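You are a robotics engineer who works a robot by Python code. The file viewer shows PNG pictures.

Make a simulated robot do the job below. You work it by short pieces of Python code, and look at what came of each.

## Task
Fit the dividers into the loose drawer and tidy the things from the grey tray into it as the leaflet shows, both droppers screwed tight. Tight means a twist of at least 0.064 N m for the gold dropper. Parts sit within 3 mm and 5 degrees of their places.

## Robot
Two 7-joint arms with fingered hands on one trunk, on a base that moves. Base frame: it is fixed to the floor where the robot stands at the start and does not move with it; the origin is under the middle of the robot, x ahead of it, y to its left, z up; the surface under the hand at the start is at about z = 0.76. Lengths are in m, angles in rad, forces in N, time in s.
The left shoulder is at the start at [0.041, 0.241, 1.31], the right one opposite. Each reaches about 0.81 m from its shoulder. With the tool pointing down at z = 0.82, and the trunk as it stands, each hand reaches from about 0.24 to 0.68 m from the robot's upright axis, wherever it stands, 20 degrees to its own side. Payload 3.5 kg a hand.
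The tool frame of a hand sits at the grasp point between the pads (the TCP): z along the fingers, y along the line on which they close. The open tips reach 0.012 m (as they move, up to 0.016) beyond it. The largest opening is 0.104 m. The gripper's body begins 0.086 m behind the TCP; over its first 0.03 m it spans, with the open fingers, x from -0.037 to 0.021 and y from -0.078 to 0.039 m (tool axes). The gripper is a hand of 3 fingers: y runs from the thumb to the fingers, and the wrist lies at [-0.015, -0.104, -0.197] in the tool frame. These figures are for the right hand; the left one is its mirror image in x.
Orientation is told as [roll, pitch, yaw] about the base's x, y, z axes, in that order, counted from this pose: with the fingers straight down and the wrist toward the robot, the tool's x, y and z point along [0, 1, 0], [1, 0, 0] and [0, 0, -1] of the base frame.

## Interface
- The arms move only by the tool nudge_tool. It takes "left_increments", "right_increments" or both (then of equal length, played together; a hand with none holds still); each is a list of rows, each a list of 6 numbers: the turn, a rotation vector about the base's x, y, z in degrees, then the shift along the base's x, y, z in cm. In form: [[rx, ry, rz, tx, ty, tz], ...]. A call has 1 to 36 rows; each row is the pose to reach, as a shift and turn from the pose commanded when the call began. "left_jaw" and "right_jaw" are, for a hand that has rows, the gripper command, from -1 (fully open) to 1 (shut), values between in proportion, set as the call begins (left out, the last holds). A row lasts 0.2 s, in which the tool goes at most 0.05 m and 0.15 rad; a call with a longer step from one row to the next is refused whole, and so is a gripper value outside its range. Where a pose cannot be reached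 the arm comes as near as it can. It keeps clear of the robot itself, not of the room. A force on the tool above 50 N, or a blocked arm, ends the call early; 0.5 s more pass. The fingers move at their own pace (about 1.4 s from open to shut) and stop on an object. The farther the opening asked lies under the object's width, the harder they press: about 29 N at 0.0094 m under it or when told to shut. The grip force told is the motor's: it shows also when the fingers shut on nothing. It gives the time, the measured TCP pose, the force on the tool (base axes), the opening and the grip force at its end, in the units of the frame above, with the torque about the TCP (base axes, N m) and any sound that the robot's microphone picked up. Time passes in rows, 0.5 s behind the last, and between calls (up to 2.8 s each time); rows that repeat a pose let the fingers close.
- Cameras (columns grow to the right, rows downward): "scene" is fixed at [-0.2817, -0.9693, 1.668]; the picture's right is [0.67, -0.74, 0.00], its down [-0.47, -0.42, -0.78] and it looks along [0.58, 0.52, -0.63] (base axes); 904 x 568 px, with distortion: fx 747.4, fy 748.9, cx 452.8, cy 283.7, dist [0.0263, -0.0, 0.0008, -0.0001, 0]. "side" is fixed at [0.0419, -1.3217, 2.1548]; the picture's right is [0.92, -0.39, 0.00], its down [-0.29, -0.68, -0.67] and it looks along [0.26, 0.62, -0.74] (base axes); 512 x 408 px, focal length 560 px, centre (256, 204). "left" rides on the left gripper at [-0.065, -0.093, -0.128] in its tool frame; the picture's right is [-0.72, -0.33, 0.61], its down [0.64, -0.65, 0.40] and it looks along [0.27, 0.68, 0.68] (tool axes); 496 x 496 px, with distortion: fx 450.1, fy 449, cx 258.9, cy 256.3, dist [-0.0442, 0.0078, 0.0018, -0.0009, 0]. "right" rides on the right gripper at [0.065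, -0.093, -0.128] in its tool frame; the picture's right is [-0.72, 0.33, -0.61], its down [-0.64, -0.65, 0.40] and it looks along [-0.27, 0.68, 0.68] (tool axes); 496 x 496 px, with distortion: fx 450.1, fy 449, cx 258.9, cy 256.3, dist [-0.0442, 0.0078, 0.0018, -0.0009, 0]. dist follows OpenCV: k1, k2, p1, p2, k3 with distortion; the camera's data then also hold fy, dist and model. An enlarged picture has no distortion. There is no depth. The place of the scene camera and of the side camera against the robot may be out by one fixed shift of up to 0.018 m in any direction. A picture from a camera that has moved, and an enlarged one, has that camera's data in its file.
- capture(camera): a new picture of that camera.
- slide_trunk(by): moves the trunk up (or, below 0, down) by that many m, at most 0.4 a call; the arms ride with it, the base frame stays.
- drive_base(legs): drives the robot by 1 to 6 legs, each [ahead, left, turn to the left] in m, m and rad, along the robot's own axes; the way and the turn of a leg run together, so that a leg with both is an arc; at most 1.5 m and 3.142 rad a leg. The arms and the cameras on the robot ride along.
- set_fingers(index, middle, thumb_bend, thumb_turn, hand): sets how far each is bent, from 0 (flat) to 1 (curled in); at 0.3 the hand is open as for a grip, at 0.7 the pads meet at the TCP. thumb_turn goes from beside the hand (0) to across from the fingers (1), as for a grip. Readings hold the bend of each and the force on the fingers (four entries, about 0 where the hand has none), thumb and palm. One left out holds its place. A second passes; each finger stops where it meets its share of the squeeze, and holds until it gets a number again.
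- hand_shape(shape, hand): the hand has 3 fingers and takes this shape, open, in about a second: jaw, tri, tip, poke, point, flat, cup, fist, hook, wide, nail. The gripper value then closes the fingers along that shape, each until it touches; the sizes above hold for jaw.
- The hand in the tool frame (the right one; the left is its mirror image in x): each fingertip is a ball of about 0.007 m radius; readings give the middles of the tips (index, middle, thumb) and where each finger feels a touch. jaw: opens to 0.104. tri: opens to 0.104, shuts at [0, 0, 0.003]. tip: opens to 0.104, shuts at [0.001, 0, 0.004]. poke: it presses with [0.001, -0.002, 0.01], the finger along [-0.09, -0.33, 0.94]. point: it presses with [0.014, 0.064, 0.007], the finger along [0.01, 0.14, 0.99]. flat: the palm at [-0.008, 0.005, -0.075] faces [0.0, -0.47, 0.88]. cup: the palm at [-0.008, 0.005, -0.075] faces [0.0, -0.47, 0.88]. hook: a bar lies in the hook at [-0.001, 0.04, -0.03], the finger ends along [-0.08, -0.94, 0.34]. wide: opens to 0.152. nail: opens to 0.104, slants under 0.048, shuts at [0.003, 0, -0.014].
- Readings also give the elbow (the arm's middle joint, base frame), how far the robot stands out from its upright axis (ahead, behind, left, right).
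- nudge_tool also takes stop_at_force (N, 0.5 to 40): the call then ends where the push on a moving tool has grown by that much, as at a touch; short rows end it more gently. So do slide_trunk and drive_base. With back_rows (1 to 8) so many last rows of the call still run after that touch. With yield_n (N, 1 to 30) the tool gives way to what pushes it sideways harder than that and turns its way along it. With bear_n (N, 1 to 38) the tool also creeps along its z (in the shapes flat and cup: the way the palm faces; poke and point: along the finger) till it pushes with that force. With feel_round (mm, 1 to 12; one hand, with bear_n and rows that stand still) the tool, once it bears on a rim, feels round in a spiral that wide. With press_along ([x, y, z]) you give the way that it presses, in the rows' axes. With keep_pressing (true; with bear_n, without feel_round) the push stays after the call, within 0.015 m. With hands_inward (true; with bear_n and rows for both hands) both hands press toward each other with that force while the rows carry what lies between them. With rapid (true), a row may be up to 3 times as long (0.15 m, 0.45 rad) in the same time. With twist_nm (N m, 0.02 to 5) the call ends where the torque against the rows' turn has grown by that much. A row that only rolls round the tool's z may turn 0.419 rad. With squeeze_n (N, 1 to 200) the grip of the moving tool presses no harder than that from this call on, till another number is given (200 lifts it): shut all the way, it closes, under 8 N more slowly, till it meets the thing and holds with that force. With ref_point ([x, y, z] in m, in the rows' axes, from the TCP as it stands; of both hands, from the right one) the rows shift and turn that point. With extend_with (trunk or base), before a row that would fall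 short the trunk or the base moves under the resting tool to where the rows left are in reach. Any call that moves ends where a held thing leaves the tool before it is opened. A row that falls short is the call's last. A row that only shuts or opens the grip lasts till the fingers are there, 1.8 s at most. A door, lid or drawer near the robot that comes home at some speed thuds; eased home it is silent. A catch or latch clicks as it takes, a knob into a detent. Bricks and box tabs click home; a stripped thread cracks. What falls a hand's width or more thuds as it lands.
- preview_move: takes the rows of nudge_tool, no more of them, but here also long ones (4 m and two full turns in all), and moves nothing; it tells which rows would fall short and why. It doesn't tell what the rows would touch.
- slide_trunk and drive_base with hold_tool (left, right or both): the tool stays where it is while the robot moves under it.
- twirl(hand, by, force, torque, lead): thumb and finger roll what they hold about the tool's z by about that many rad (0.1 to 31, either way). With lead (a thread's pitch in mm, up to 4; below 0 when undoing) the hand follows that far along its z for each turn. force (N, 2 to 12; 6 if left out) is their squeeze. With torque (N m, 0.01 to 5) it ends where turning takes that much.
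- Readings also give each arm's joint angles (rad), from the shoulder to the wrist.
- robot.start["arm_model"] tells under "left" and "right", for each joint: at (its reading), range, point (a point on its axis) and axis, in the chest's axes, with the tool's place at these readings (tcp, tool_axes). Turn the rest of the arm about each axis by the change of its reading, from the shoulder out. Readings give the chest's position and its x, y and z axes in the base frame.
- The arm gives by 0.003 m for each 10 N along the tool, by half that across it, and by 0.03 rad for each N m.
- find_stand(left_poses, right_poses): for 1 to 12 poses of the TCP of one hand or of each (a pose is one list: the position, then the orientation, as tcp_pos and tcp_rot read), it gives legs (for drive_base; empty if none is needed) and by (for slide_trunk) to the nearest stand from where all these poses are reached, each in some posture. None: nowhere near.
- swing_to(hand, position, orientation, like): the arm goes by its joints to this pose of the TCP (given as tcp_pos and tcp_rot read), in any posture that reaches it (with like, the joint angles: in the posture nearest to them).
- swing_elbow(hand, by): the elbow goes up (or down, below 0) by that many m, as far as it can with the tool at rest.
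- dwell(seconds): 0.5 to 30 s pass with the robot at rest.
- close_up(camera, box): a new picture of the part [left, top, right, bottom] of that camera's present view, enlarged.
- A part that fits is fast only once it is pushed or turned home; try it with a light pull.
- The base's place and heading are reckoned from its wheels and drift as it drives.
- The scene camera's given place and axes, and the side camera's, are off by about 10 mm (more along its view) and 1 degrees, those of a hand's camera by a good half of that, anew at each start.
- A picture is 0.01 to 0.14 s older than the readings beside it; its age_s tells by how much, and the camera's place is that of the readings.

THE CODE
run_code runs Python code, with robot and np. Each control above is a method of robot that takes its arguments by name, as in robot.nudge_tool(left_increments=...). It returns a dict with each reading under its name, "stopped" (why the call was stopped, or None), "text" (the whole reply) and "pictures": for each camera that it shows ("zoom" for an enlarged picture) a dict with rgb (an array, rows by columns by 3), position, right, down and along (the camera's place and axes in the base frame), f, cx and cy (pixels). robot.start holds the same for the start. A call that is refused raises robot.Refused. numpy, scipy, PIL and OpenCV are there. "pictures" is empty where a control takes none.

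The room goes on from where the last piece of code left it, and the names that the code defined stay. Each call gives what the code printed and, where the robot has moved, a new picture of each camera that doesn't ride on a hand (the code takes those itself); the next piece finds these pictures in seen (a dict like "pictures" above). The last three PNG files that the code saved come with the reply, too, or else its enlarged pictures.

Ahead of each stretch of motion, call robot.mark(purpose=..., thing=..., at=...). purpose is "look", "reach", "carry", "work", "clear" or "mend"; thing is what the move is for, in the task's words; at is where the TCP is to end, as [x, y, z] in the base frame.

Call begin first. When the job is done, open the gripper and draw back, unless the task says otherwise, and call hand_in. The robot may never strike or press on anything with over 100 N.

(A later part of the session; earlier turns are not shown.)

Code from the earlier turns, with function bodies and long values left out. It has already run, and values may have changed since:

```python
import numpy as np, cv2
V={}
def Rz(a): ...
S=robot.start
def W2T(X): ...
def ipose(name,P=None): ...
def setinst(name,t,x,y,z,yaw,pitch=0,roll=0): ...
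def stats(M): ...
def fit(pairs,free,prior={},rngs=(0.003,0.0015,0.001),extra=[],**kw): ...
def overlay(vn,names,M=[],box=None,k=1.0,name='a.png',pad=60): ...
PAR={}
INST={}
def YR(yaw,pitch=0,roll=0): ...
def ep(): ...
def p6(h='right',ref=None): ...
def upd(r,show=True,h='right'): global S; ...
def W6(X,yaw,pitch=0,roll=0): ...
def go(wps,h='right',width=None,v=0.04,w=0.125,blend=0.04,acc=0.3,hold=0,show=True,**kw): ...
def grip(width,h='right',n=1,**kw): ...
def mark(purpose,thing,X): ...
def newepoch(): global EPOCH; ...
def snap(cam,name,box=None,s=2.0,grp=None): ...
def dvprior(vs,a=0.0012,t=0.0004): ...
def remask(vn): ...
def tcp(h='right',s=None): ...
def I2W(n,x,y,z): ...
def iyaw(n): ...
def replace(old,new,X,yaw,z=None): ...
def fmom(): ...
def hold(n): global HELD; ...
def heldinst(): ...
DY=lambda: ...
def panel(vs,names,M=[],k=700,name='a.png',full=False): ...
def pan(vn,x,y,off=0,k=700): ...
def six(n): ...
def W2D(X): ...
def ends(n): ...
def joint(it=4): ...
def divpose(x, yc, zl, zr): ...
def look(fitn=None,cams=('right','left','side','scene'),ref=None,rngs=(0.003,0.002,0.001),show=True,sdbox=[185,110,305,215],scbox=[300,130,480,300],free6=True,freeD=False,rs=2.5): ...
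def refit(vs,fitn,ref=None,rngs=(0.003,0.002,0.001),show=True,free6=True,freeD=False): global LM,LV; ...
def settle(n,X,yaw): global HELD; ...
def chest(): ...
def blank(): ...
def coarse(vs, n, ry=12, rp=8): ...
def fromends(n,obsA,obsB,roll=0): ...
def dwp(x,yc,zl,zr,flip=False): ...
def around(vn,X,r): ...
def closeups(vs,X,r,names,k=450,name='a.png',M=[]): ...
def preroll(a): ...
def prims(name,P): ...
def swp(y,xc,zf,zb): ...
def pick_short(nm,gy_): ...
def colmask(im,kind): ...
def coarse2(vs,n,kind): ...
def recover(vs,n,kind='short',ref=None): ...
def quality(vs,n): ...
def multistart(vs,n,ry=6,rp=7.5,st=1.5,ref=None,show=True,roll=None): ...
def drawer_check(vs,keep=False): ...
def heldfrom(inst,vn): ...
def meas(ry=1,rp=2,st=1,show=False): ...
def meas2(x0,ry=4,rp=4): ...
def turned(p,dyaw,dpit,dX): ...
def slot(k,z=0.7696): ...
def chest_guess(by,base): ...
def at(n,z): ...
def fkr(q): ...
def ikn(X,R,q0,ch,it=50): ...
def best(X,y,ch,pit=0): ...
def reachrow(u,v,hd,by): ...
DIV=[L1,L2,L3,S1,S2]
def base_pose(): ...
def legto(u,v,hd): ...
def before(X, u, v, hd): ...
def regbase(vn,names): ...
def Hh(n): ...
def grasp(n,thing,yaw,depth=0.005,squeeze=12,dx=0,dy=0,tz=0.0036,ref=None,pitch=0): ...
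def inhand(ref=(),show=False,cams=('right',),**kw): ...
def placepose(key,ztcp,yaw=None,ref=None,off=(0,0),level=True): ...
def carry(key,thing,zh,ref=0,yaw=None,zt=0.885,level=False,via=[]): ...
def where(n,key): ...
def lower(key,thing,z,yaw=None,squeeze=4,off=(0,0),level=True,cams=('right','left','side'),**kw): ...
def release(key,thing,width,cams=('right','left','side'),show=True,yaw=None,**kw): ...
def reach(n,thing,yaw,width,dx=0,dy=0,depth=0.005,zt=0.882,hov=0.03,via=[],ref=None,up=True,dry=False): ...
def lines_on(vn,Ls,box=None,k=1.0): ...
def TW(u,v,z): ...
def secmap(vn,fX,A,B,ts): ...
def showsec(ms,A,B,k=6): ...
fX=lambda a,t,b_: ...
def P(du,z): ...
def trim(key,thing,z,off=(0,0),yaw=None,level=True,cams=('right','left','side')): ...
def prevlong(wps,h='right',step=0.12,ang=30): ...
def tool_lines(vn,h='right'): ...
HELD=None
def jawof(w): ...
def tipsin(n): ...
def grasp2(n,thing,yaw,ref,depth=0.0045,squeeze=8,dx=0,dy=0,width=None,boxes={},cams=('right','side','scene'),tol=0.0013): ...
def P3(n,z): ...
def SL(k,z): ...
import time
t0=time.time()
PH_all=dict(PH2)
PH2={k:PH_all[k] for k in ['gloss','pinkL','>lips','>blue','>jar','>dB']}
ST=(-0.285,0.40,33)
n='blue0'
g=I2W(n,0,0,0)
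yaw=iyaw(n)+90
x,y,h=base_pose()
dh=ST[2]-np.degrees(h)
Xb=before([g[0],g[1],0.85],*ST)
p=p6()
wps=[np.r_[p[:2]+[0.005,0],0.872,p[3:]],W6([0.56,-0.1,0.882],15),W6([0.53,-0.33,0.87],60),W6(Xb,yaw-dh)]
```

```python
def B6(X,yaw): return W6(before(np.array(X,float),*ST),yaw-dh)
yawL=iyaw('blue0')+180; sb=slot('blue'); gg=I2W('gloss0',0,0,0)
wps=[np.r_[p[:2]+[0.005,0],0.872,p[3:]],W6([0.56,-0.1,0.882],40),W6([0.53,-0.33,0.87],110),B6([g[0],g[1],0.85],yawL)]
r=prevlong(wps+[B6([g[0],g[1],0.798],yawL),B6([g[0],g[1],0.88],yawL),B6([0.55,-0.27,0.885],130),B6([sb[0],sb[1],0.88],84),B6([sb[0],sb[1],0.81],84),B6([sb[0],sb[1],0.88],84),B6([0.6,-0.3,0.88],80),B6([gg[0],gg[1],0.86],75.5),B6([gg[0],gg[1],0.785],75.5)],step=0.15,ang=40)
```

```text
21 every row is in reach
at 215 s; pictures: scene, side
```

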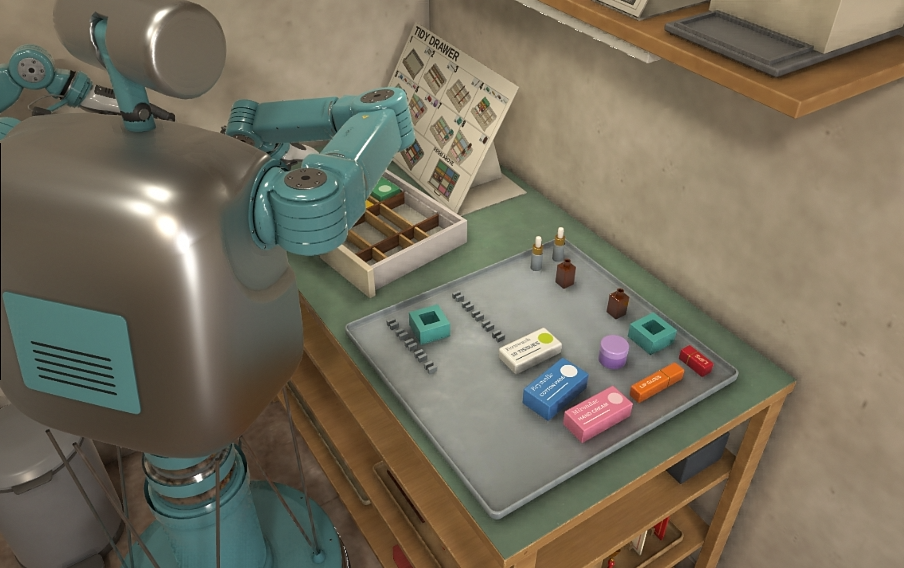

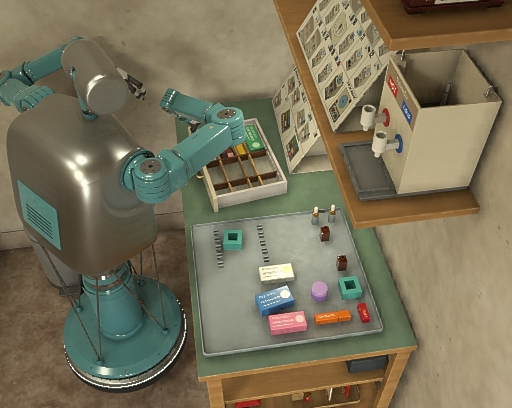

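```python
mark('reach','blue box (cotton pads)',[g[0],g[1],0.85])
go(wps,v=[0.025,0.04,0.04,0.035],w=0.14,blend=0.03)
if not S['stopped']:
    r=robot.drive_base(legs=[legto(*ST)]); newepoch(); upd(r)
    print(base_pose(),W2T(np.r_[base_pose()[:2],0]))
    snap('right','rb1',s=2.5); remask('rb1')
    names=['blue0','pink0','tissue0','palette0'][:3]+['jar0','gloss0','tealA1']
    overlay('rb1',names,k=0.7)
```

```text
t=220.9 right [ 0.4095 -0.4779  0.8497] [170.98   0.17  -0.29] w=51.4 gf 0.0 F [1.1, -0.2, -0.1] M [-0.01, 0.0, -0.01] elb [0.2578, -0.5571, 1.1116] stop: None
  | right joints allow a turn about the tool's z of: [2.793, -0.698]
t=222.3 right [ 0.4338 -0.5316  0.8501] [178.09   0.06  -0.06] w=51.4 gf 0.1 F [0.4, -0.6, 0.0] M [0.03, 0.0, 0.01] elb [0.2907, -0.629, 1.1076] stop: None
(np.float64(-0.01416715048949381), np.float64(-0.19365064695295237), np.float64(0.5763237880238066)) [-0.2818  0.401   0.    ]
at 222 s; pictures: scene, side, a.png
```

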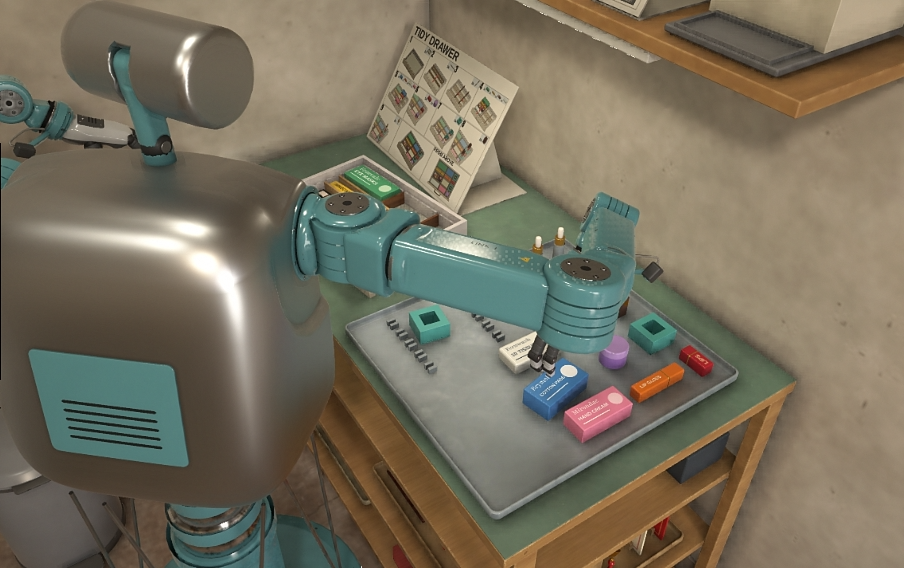

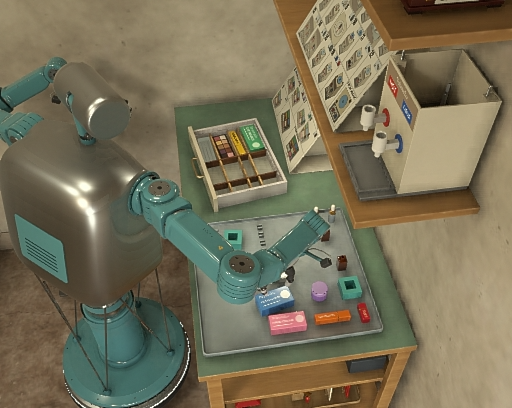

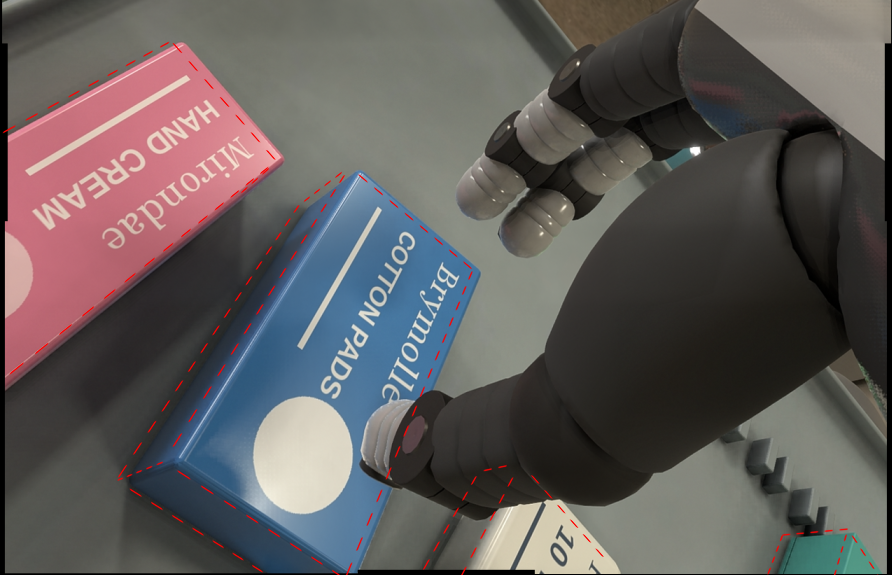

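```python
M=regbase('rb1',['blue0','pink0','tissue0','tealA1'])
snap('left','lb1',box=[150,0,496,400],s=3); remask('lb1'); overlay('lb1',['D']+DIV,k=0.7)
print(p6(),p6('left'))
```

```text
ep [-1.6322 -5.2519  1.8136] dv [ 0.06 -0.03 -0.    0.    0.   -1.35] rb1/blue0:60,0.26 rb1/pink0:30,0.25 rb1/tissue0:4,0.13 rb1/tealA1:3,0.37
[  0.4348  -0.534    0.8488 178.4657   0.0587  -0.0608] [  0.1756   0.2183   0.9708 -25.9084 -12.204    0.0573]
at 222 s; pictures: a.png
```

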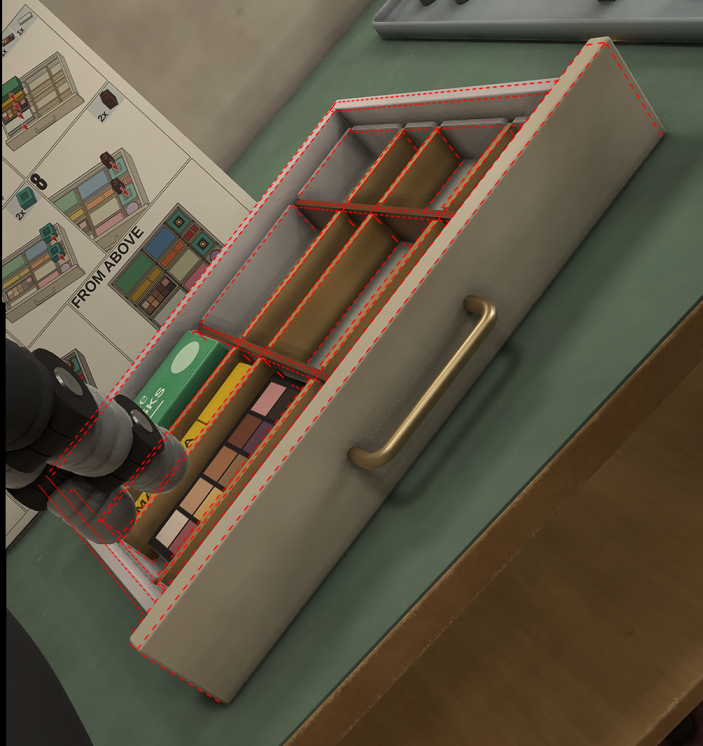

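```python
e=V['rb1']['epoch']; pr=dvprior(['rb1'],0.0015,0.001); pr.update(dvprior(['lb1'],0.003,0.0015))
M,sd=fit([('rb1',q) for q in ['blue0','pink0','tissue0','tealA1']]+[('lb1',q) for q in ['D']+DIV],['ep%d.%d'%(e,i) for i in range(3)]+list(pr),pr,rngs=(0.004,0.002,0.001)); print(stats(M)); print(ep()*1000,np.round([PAR[k]*1000 for k in pr],2))
BX=dict(sdbox=[215,240,380,350],scbox=[470,290,720,460])
look(['blue0'],ref=['pink0','tissue0','jar0','gloss0'],cams=('right','side','scene'),free6=False,show=False,**BX); print(W2T(ipose('blue0')[1]),iyaw('blue0'))
n='blue0'; yaw=iyaw(n)+180; g=I2W(n,0,0,Hh(n)-0.006+0.0025)+YR(yaw)@[0.001,0.0005,0]; mark('reach','blue box (cotton pads)',g)
go([W6(g+[0,0,0.03],yaw),W6(g+[0,0,0.012],yaw),W6(g,yaw)],width=0.111,v=[0.008,0.009,0.005],blend=0.004,stop_at_force=3); fmom()
look([n],ref=['pink0','tissue0','jar0','gloss0'],cams=('right','side','scene'),free6=False,show=True,**BX); print(np.round(tipsin(n),1))
```

```text
rb1/blue0:60,0.30 rb1/pink0:29,0.15 rb1/tissue0:4,0.11 rb1/tealA1:3,0.20 lb1/D:336,0.29 lb1/L1_3:68,0.24 lb1/L2_4:86,0.17 lb1/L3b_5:87,0.16 lb1/S1_11:55,0.30 lb1/S2_19:55,0.06
[ 0.3667 -3.5484 -1.2459] [ 0.93  0.06  1.06 -0.44 -0.37 -1.56  0.89  0.98 -0.37  0.99  0.83 -0.72]
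r89/pink0:24,0.13 r89/tissue0:4,0.07 r89/blue0:60,0.16 sd89/pink0:70,0.15 sd89/tissue0:1,0.10 sd89/jar0:30,0.26 sd89/gloss0:48,0.07 sd89/blue0:54,0.33 sc89/pink0:72,0.16 sc89/tissue0:13,0.07 sc89/jar0:11,0.25 sc89/gloss0:46,0.16 sc89/blue0:64,0.20
r89 dv [ 1.87  0.56  1.43 -0.28 -0.47 -1.38]
[0.2349 0.1851 0.7669] -2.348058958550488
t=225.0 right [ 0.432  -0.5347  0.7973] [177.77  -0.06   0.06] w=109.2 gf 0.0 F [0.0, -0.6, 0.0] M [-0.05, 0.01, -0.03] elb [0.3061, -0.6244, 1.1113] stop: None
  | right joints allow a turn about the tool's z of: [3.491, -0.698]
fingers [0.1, 0.1, 0.0, 0.1, 0.0, 0.0] touch None tips [[0.0048, 0.0581, 0.0027], [-0.0106, 0.0636, 0.0021], [0.0, -0.0628, -0.0002]] moment None
r90/pink0:28,0.07 r90/blue0:44,0.13 sd90/pink0:70,0.16 sd90/jar0:23,0.29 sd90/gloss0:48,0.08 sd90/blue0:47,0.38 sc90/pink0:72,0.16 sc90/tissue0:16,0.08 sc90/jar0:16,0.25 sc90/gloss0:46,0.16 sc90/blue0:43,0.27
r90 dv [ 2.53  0.55  0.03 -1.73  0.35 -1.79]
[[-59.6  -6.8  26. ]
 [-65.2   8.6  26.6]
 [ 61.2  -1.7  28.7]]
at 225 s; pictures: scene, side, a.png
```

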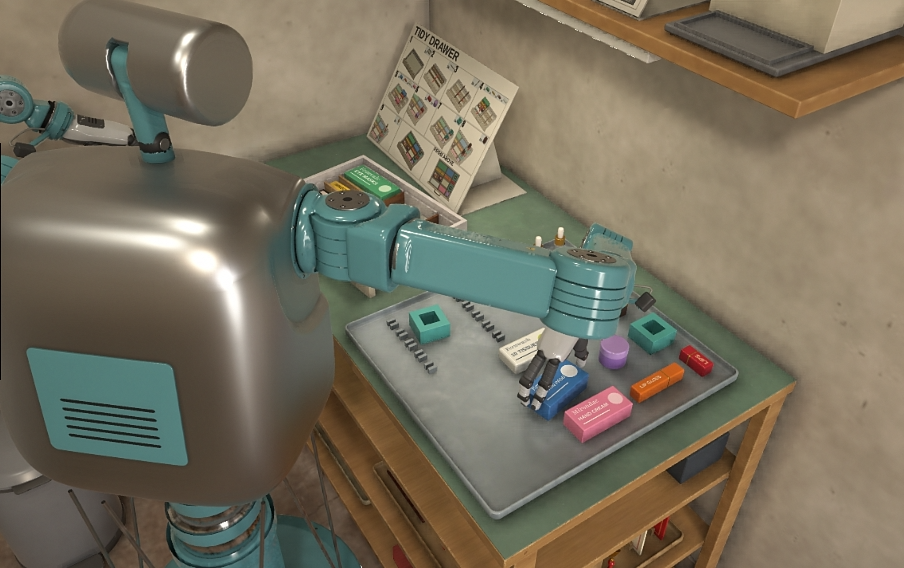

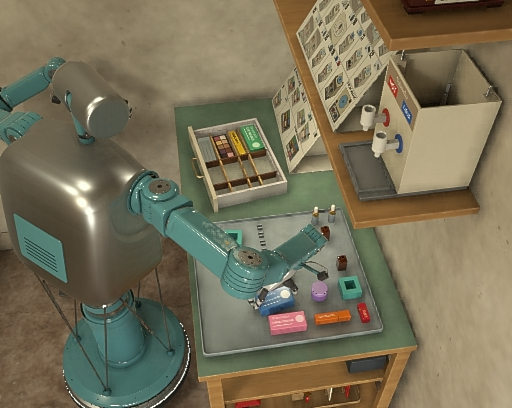

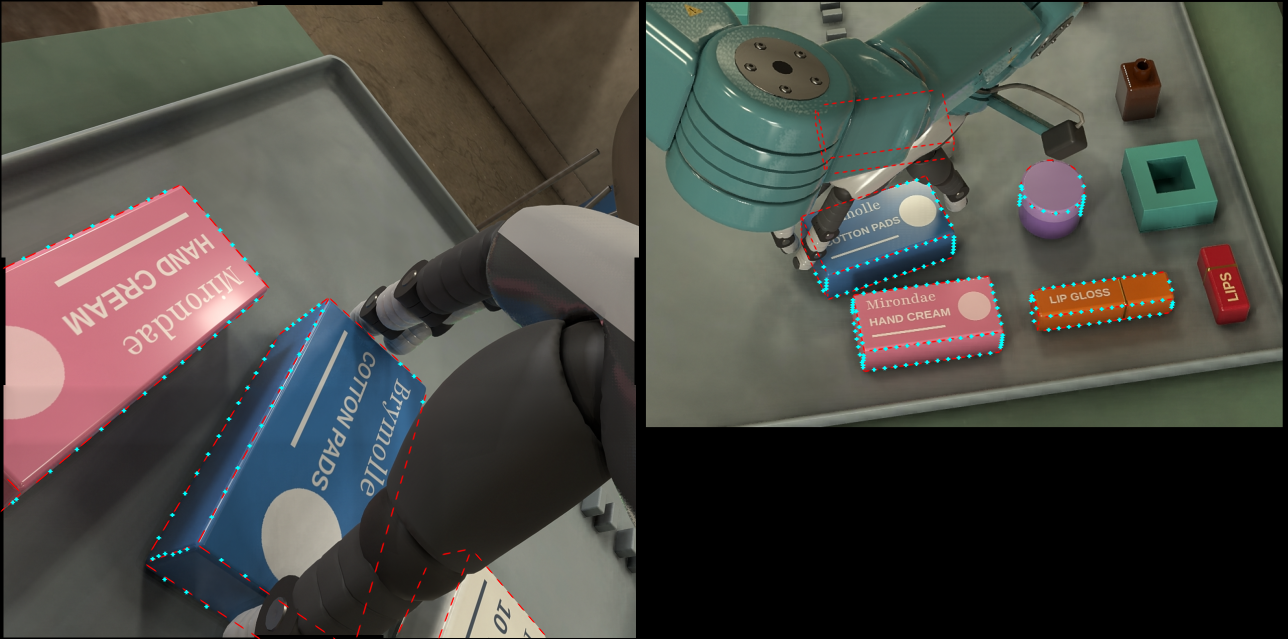

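```python
grip(0.0,squeeze_n=8); fmom()
look([n],ref=['pink0','tissue0','jar0','gloss0'],cams=('right','side','scene'),free6=False,show=False,**BX); print(np.round(tipsin(n),1)); hold(n); blank()
def touchin(n):
    X,R=tcp(); Ro,to=ipose(n); return [None if t is None else np.round(Ro.T@(X+R@np.array(t)-to)*1000,1).tolist() for t in (S.get('right_touch') or [])]
print(touchin(n),-HELD['R'].T@HELD['t'],iyaw(n))
```

```text
t=225.9 right [ 0.4323 -0.5345  0.7972] [177.77   0.06  -0.06] w=99.8 gf 0.0 F [0.0, 0.0, 0.3] M [-0.01, -0.05, -0.03] elb [0.3061, -0.6244, 1.1113] stop: None
  | left_mean force: [0.19, -0.15, -0.09] | right_mean force: [0.1, -0.15, 0.66] | right_touch: [-, -, [0.0009, -0.0554, -0.002]] | right joints allow a turn about the tool's z of: [3.491, -0.698]
fingers [0.0, 0.0, 0.0, 0.1, 0.2, 0.0] touch [None, None, [0.0009, -0.0554, -0.002]] tips [[0.0058, 0.056, 0.004], [-0.0108, 0.0523, 0.0038], [0.0005, -0.0638, -0.0003]] moment None
r91/pink0:28,0.02 r91/blue0:32,0.19 sd91/pink0:70,0.17 sd91/jar0:23,0.29 sd91/gloss0:48,0.08 sd91/blue0:30,0.36 sc91/pink0:72,0.16 sc91/tissue0:16,0.08 sc91/jar0:17,0.25 sc91/gloss0:46,0.17 sc91/blue0:45,0.23
r91 dv [ 0.92  0.79 -1.41 -1.42  0.39 -1.96]
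[[-59.3  -7.5  24.3]
 [-55.6   9.1  24.5]
 [ 60.5  -2.1  28.6]]
[None, None, [52.1, -2.5, 30.3]] [-0.0033 -0.0017  0.0283] -2.3686400933713316
at 226 s; pictures: scene, side, a.png
```

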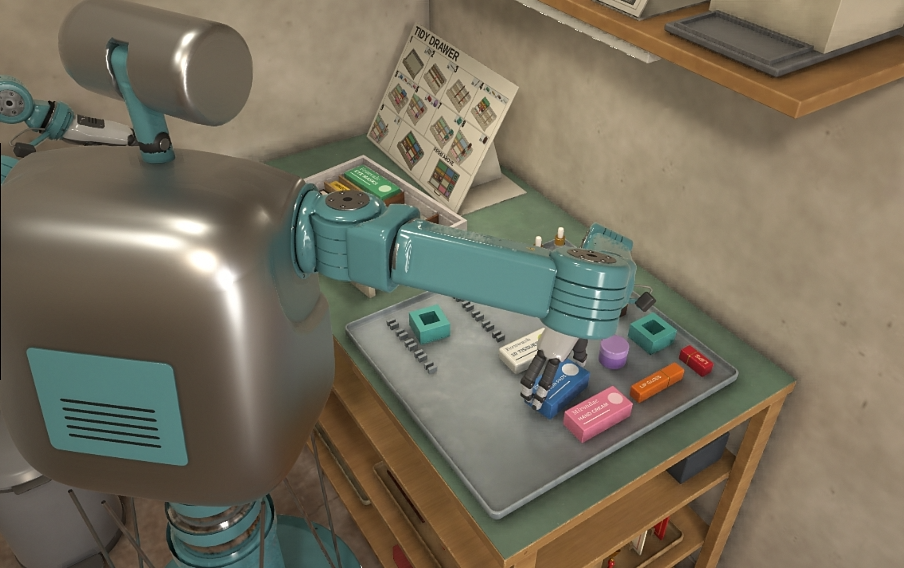

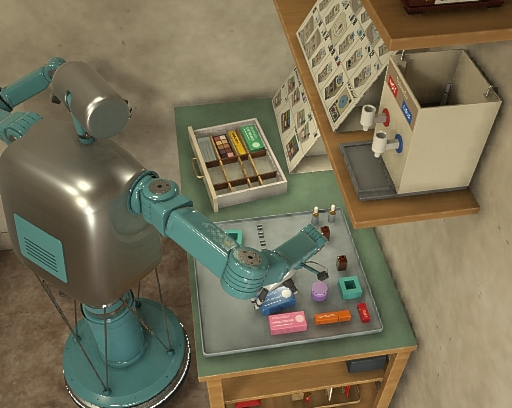

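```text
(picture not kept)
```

```python
r=robot.dwell(seconds=0.6); upd(r); fmom(); print(S['right_bend'])
look([n],ref=['pink0','tissue0','jar0','gloss0'],cams=('right','side','scene'),free6=False,show=True,**BX); print(np.round(tipsin(n),1)); hold(n)
print(touchin(n),-HELD['R'].T@HELD['t'],iyaw(n),W2T(ipose(n)[1]))
```

```text
t=226.6 right [ 0.4321 -0.5346  0.7976] [177.77   0.06   0.06] w=99.3 gf 7.8 F [-1.4, 0.2, 1.0] M [0.02, -0.02, 0.02] elb [0.3061, -0.6244, 1.1113] stop: None
  | left_mean force: [0.08, -0.14, -0.13] | right_mean force: [0.39, -0.13, 0.63] | right_touch: [[0.0055, 0.0453, -0.0021], [-0.0111, 0.0448, 0.0026], [0.0002, -0.0542, -0.0014]]
fingers [5.0, 2.3, 0.0, 0.1, 7.5, 0.1] touch [[0.0055, 0.0453, -0.0021], [-0.0111, 0.0448, 0.0026], [0.0002, -0.0542, -0.0014]] tips [[0.0063, 0.0518, 0.0053], [-0.011, 0.0506, 0.0034], [0.001, -0.0615, 0.0009]] moment -0.00046999999999999603
[0.33, 0.37, 0.34, 0.98]
r92/pink0:28,0.07 r92/blue0:42,0.12 sd92/pink0:70,0.16 sd92/jar0:23,0.28 sd92/gloss0:48,0.07 sd92/blue0:40,0.37 sc92/pink0:72,0.15 sc92/tissue0:16,0.08 sc92/jar0:16,0.25 sc92/gloss0:46,0.15 sc92/blue0:48,0.44
r92 dv [ 1.75  0.36 -1.49 -1.4   0.44 -1.61]
[[-55.8  -8.1  23.8]
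 [-54.5   9.2  25.7]
 [ 57.5  -3.1  28.2]]
[[-49.3, -7.3, 31.2], [-48.7, 9.3, 26.5], [50.2, -2.3, 30.5]] [-0.004  -0.0019  0.0291] -2.1255419048789954 [0.2379 0.1859 0.7669]
at 227 s; pictures: scene, side, a.png
```

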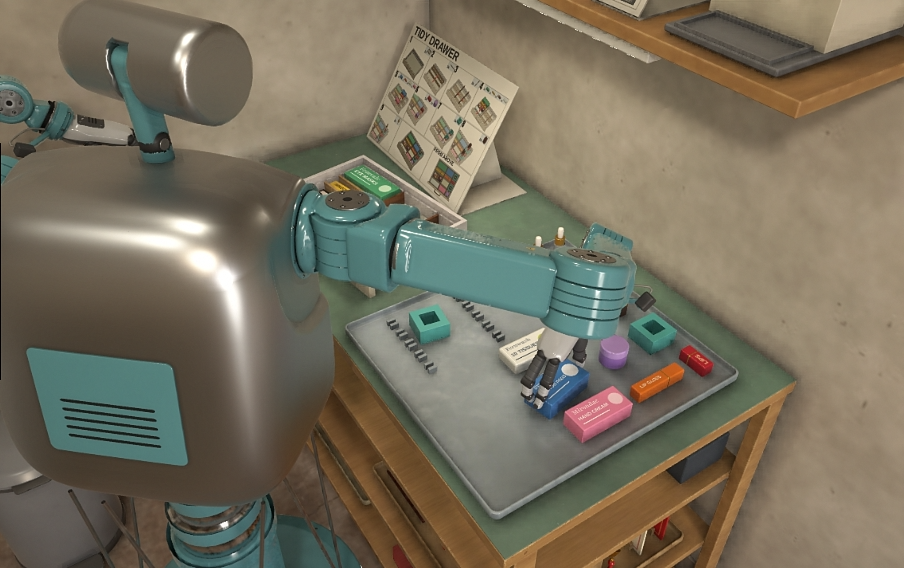

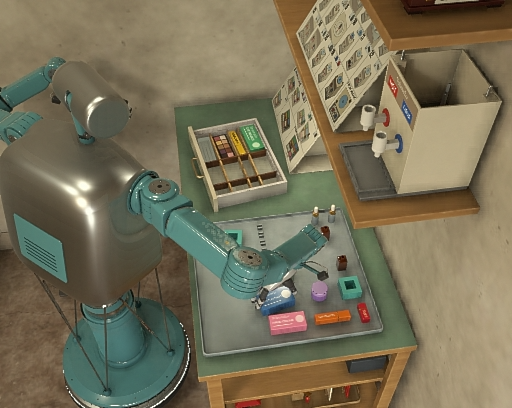

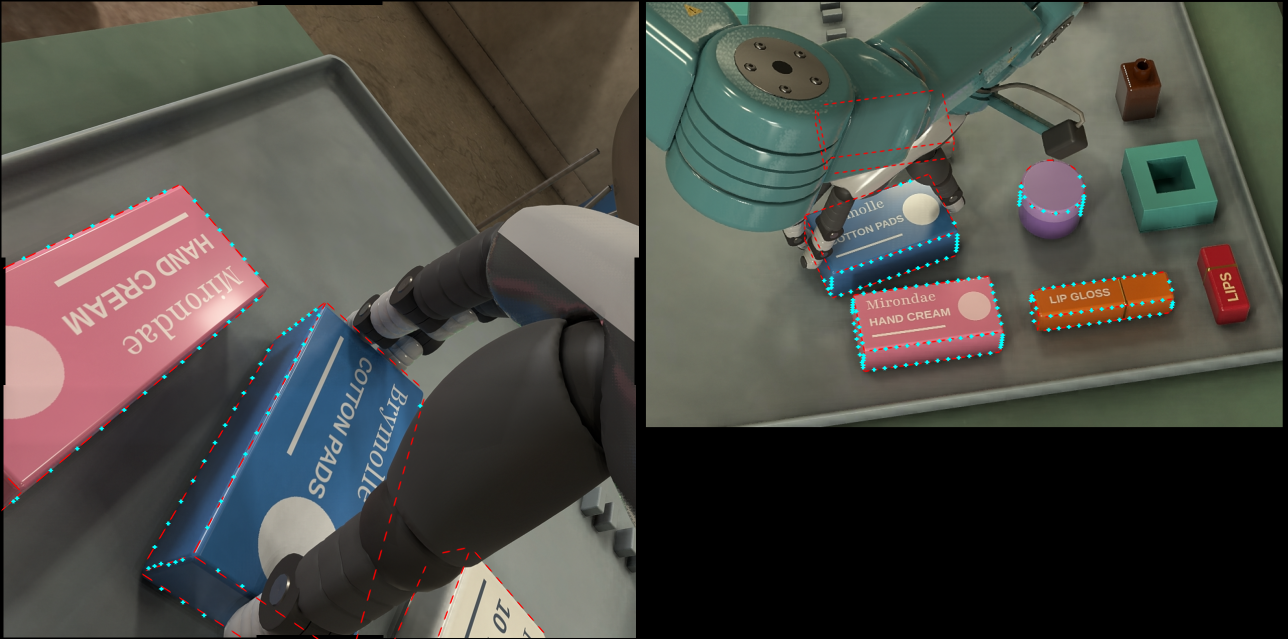

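```python
p=p6(); tg=p.copy(); tg[2]+=0.02; mark('carry','blue box (cotton pads)',np.r_[slot('blue')[:2],0.815])
go([tg],v=0.008); fmom()
look(ref=['pink0','tissue0','jar0','gloss0'],cams=('right','side','scene'),show=False,**BX); blank()
n=HELD['n']; print(touchin(n),-HELD['R'].T@HELD['t'],np.degrees([PAR[n+':pitch'],PAR[n+':roll']]))
```

```text
t=227.8 right [ 0.4324 -0.5349  0.8186] [177.77   0.06  -0.06] w=93.1 gf 8.3 F [-0.4, 0.4, 0.1] M [-0.03, 0.03, 0.01] elb [0.2992, -0.6291, 1.114] stop: None
  | right_touch: [[0.006, 0.0457, -0.0014], [-0.0106, 0.0457, 0.0047], [0.0, -0.0541, -0.0011]] | right joints allow a turn about the tool's z of: [2.618, -0.698]
fingers [5.3, 2.6, 0.0, 0.1, 7.9, 0.0] touch [[0.006, 0.0457, -0.0014], [-0.0106, 0.0457, 0.0047], [0.0, -0.0541, -0.0011]] tips [[0.0063, 0.0518, 0.0053], [-0.011, 0.0506, 0.0034], [-0.0004, -0.0601, 0.0015]] moment -0.004240000000000001
r93/pink0:25,0.24 r93/blue0_1:42,0.18 sd93/pink0:70,0.15 sd93/jar0:25,0.29 sd93/gloss0:48,0.07 sd93/blue0_1:38,0.18 sc93/pink0:72,0.16 sc93/tissue0:14,0.07 sc93/jar0:15,0.25 sc93/gloss0:46,0.16 sc93/blue0_1:48,0.34
r93 dv [-0.69 -0.94 -1.81 -0.68 -1.34  0.57]
[[-49.2, -10.7, 33.1], [-49.1, 5.9, 27.1], [50.6, -5.5, 33.0]] [-0.0035 -0.0051  0.0318] [-0.0159 -0.1189]
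at 228 s; pictures: scene, side, a.png
```

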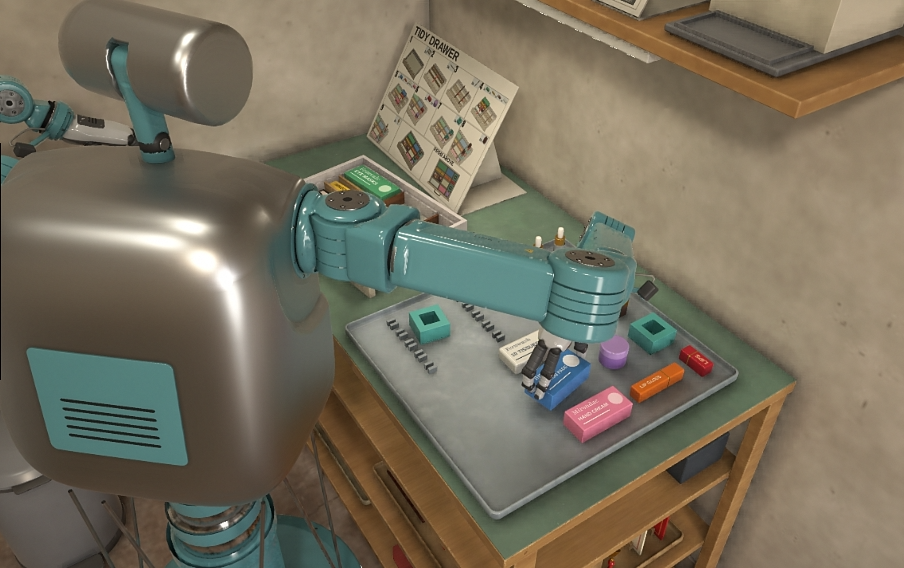

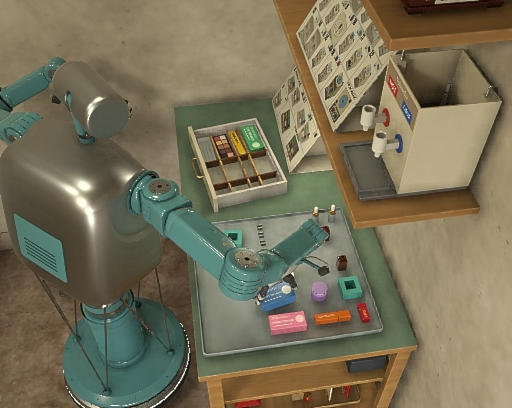

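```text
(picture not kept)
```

```python
p=p6(); tg=placepose('blue',0.858,ref=84,level=False); mark('carry','blue box (cotton pads)',tg)
go([np.r_[p[:2]+[0.01,0.02],0.858,p[3]-5,0,0],W6([0.55,-0.27,0.872],130),np.r_[tg[:2],0.872,tg[3:]],tg],v=[0.02,0.035,0.035,0.012],blend=0.03); fmom()
look(ref=['D']+DIV,cams=('right','left','side'),show=True); where(HELD['n'],'blue'); print(-HELD['R'].T@HELD['t'],touchin(HELD['n']))
```

```text
t=232.5 right [ 0.6197 -0.0002  0.8566] [83.24 -0.11  0.23] w=99.3 gf 8.0 F [0.4, -0.1, -0.6] M [0.0, 0.01, 0.01] elb [0.4963, -0.3455, 1.1195] stop: None
  | right_touch: [[0.0061, 0.0442, -0.0005], [-0.0113, 0.0451, 0.005], [-0.0002, -0.0541, 0.0]] | right joints allow a turn about the tool's z of: [0.175, -0.698]
fingers [3.4, 2.9, 0.1, 0.1, 6.4, 0.0] touch [[0.0061, 0.0442, -0.0005], [-0.0113, 0.0451, 0.005], [-0.0002, -0.0541, 0.0]] tips [[0.0063, 0.0518, 0.0053], [-0.0107, 0.0499, 0.0051], [-0.0001, -0.0605, 0.0001]] moment 0.010749999999999992
r94/D:88,0.32 r94/L1_3:108,0.11 r94/L2_4:67,0.10 r94/L3b_5:51,0.16 r94/S1_11:50,0.06 r94/S2_19:10,0.18 r94/blue0_2:24,0.15 l94/D:287,0.27 l94/L1_3:67,0.23 l94/L2_4:86,0.13 l94/L3b_5:88,0.16 l94/S1_11:53,0.34 l94/S2_19:53,0.11 l94/blue0_2:53,0.22 sd94/D:125,0.26 sd94/L1_3:17,0.22 sd94/L2_4:21,0.13 sd94/L3b_5:22,0.65
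r94 dv [ 6.23 -0.68 -2.64 -2.38  0.67 -1.99]
blue0_2 off slot mm [-4.3  1.4 55.3] yaw -0.7 pitch 0.4 roll 0.2
[-0.0043 -0.0045  0.0297] [[-48.5, -10.5, 30.3], [-49.4, 6.8, 24.6], [49.8, -4.5, 29.7]]
at 233 s; pictures: scene, side, a.png
```

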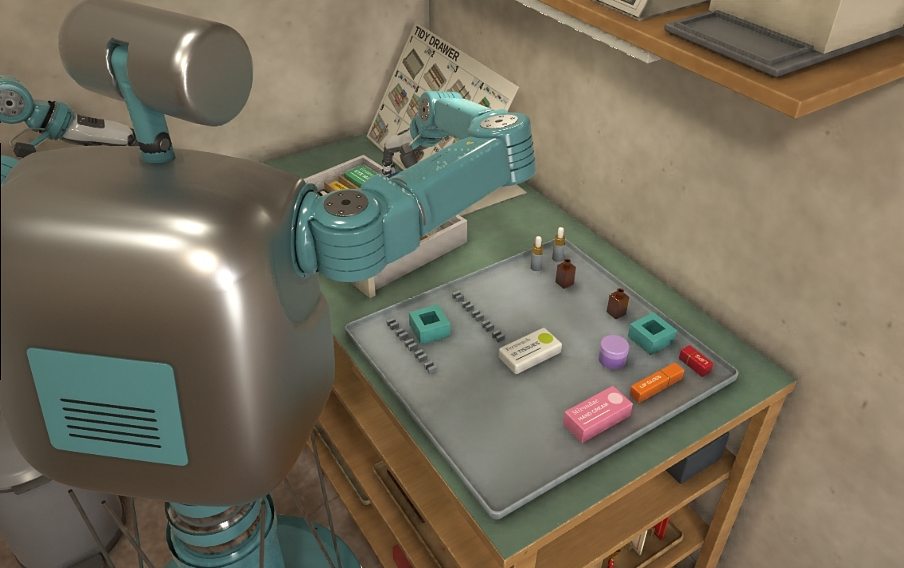

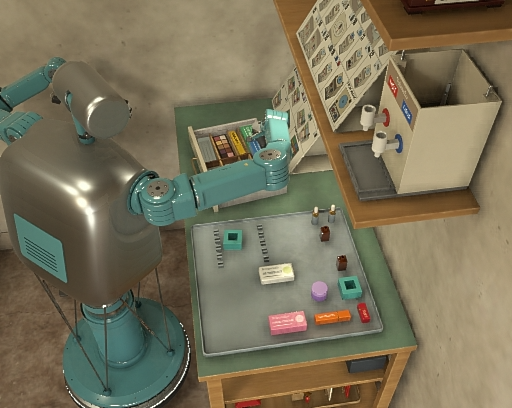

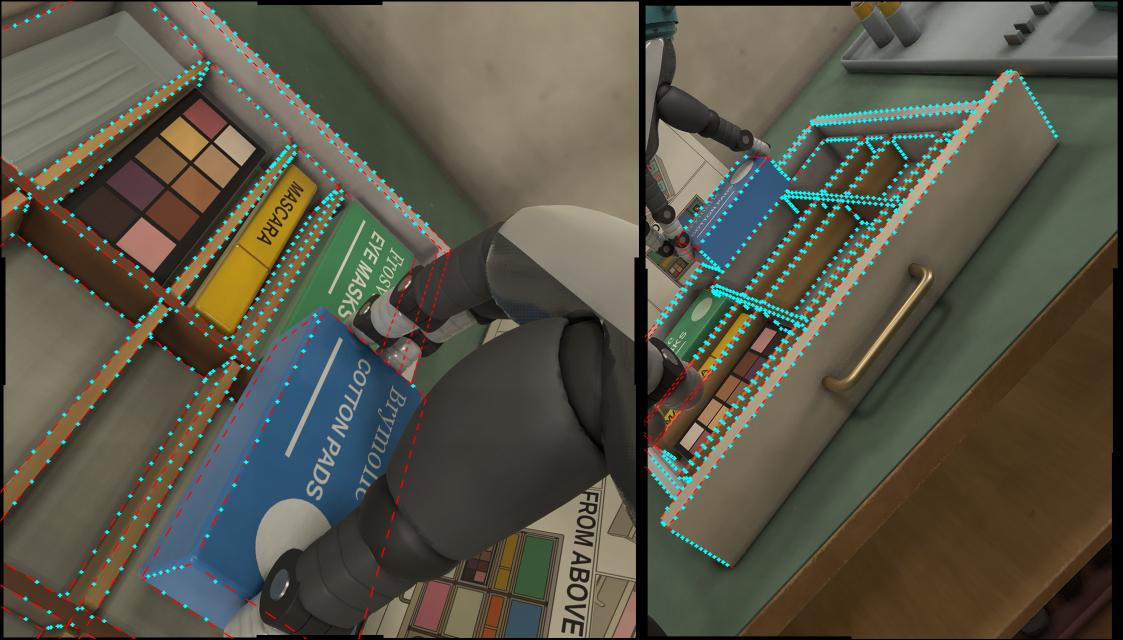

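```python
n=HELD['n']; X0=ipose(n)[1].copy(); y0=iyaw(n)
def refit_held(n,starts,vs=None,key=None,rngs=(0.002,0.0012,0.0008)):
    vs=vs or LV[:2]; X0=ipose(n)[1].copy(); y0=iyaw(n); p0,r0=PAR[n+':pitch'],PAR[n+':roll']; res_=[]
    for dx,dy,dz in starts:
        X=X0+Rz(np.radians(DY()))@np.array([dx,dy,dz])*0.001; setinst(n,INST[n],*X,np.radians(y0)); PAR[n+':pitch']=p0; PAR[n+':roll']=r0
        pr={n+':'+a:(PAR[n+':'+a],s) for a,s in(('x',0.004),('y',0.004),('z',0.003),('yaw',0.1),('pitch',0.05),('roll',0.05))}
        M,sd=fit([(v,n) for v in vs],six(n),pr,rngs=rngs); st=stats(M); print(st,end='  '); where(n,key)
        sc=sum(int(t.split(':')[1].split(',')[0])/(0.15+float(t.split(',')[1])) for t in st.split()); res_.append((sc,{k:PAR[k] for k in six(n)},M))
    b=max(res_,key=lambda a:a[0]); PAR.update(b[1]); print('best',end=' '); where(n,key); hold(n); return b[2]
M=refit_held(n,[(0,0,0),(2,0,0),(-2,0,0),(1.5,0,1.5),(-1.5,0,-1.5),(0,1.5,-1.5)],key='blue'); panel(LV[:2],[n],M,full=True,k=760); print(-HELD['R'].T@HELD['t'],np.round(tipsin(n),1))
```

```text
r94/blue0_2:41,0.34 l94/blue0_2:52,0.24  blue0_2 off slot mm [-5.8  1.8 55.8] yaw -0.2 pitch 0.6 roll -0.1
r94/blue0_2:24,0.15 l94/blue0_2:53,0.22  blue0_2 off slot mm [-4.3  1.4 55.3] yaw -0.7 pitch 0.4 roll 0.2
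r94/blue0_2:42,0.21 l94/blue0_2:53,0.21  blue0_2 off slot mm [-6.3  1.7 55.9] yaw -0.9 pitch 0.3 roll 0.6
r94/blue0_2:24,0.09 l94/blue0_2:50,0.10  blue0_2 off slot mm [-4.7  1.5 55.6] yaw -0.6 pitch 0.7 roll -0.3
r94/blue0_2:41,0.20 l94/blue0_2:53,0.23  blue0_2 off slot mm [-6.3  1.7 55.9] yaw -0.9 pitch 0.2 roll 0.6
r94/blue0_2:42,0.18 l94/blue0_2:52,0.29  blue0_2 off slot mm [-6.   1.8 55.9] yaw -0.5 pitch 0.3 roll 0.1
best blue0_2 off slot mm [-4.7  1.5 55.6] yaw -0.6 pitch 0.7 roll -0.3
[-0.0043 -0.0044  0.0294] [[-56.1 -10.5  23.9]
 [-54.2   6.5  24.1]
 [ 56.2  -4.5  29.5]]
at 233 s; pictures: a.png
```

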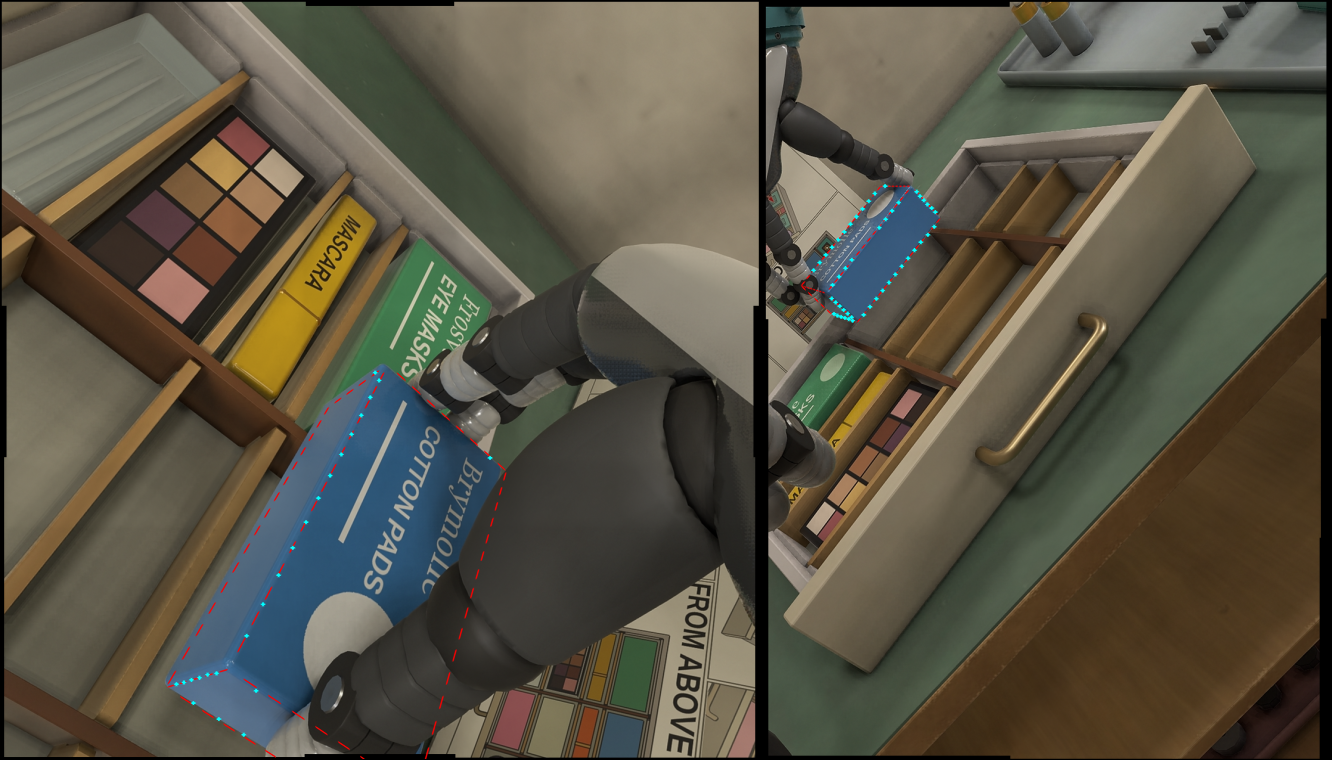

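```python
M=refit_held(n,[(-1.6,0.2,0.3)],key='blue')
tg=placepose('blue',0.8135,level=False); mid=tg.copy(); mid[2]=0.838; mark('carry','blue box (cotton pads)',tg); print(tg)
go([mid,tg],v=[0.008,0.008],w=0.02,blend=0.003,stop_at_force=2.5); fmom()
look(ref=['D']+DIV,cams=('right','left','side'),show=False); M=refit_held(HELD['n'],[(0,0,0),(-1.5,0,0),(1.5,0,0)],key='blue'); panel(LV[:2],[HELD['n']],M,full=True,k=760); print(p6())
```

```text
r94/blue0_2:42,0.21 l94/blue0_2:53,0.21  blue0_2 off slot mm [-6.3  1.7 55.9] yaw -0.9 pitch 0.3 roll 0.6
best blue0_2 off slot mm [-6.3  1.7 55.9] yaw -0.9 pitch 0.3 roll 0.6
[ 0.6232 -0.0017  0.8135 84.0197  0.      0.    ]
t=234.7 right [ 0.6252 -0.001   0.8152] [84.21  0.23 -0.23] w=99.3 gf 8.6 F [0.4, 0.5, -0.3] M [0.02, 0.0, 0.04] elb [0.4983, -0.3373, 1.0923] stop: None
  | right_touch: [[0.0064, 0.0445, -0.0011], [-0.0113, 0.0448, 0.0052], [0.0, -0.0538, 0.0002]] | right joints allow a turn about the tool's z of: [0.175, -0.698]
fingers [3.5, 2.9, 0.0, 0.0, 6.3, 0.1] touch [[0.0064, 0.0445, -0.0011], [-0.0113, 0.0448, 0.0052], [0.0, -0.0538, 0.0002]] tips [[0.0063, 0.0518, 0.0053], [-0.0107, 0.0499, 0.0051], [-0.0001, -0.0605, 0.0001]] moment 0.010369999999999994
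r95/D:67,0.22 r95/L1_3:110,0.09 r95/L2_4:69,0.13 r95/L3b_5:41,0.19 r95/S1_11:51,0.06 r95/S2_19:16,0.12 r95/blue0_3:40,0.24 l95/D:289,0.28 l95/L1_3:67,0.16 l95/L2_4:86,0.13 l95/L3b_5:87,0.16 l95/S1_11:42,0.33 l95/S2_19:44,0.07 l95/blue0_3:35,0.23 sd95/D:134,0.27 sd95/L1_3:20,0.19 sd95/L2_4:23,0.13 sd95/L3b_5:24,0.62
r95 dv [ 4.03 -2.86 -3.11 -1.37  1.79 -1.07]
r95/blue0_3:37,0.28 l95/blue0_3:34,0.15  blue0_3 off slot mm [ 0.7  1.2 16.1] yaw 1.4 pitch 0.3 roll 1.5
r95/blue0_3:41,0.19 l95/blue0_3:33,0.34  blue0_3 off slot mm [-0.2  0.6 15.7] yaw -0.0 pitch -1.3 roll 2.3
r95/blue0_3:39,0.24 l95/blue0_3:34,0.19  blue0_3 off slot mm [ 0.8  1.3 16.2] yaw 1.4 pitch 0.7 roll 1.1
best blue0_3 off slot mm [ 0.8  1.3 16.2] yaw 1.4 pitch 0.7 roll 1.1
[ 0.6238  0.0008  0.8141 84.032  -0.0174 -0.3687]
at 235 s; pictures: scene, side, a.png
```

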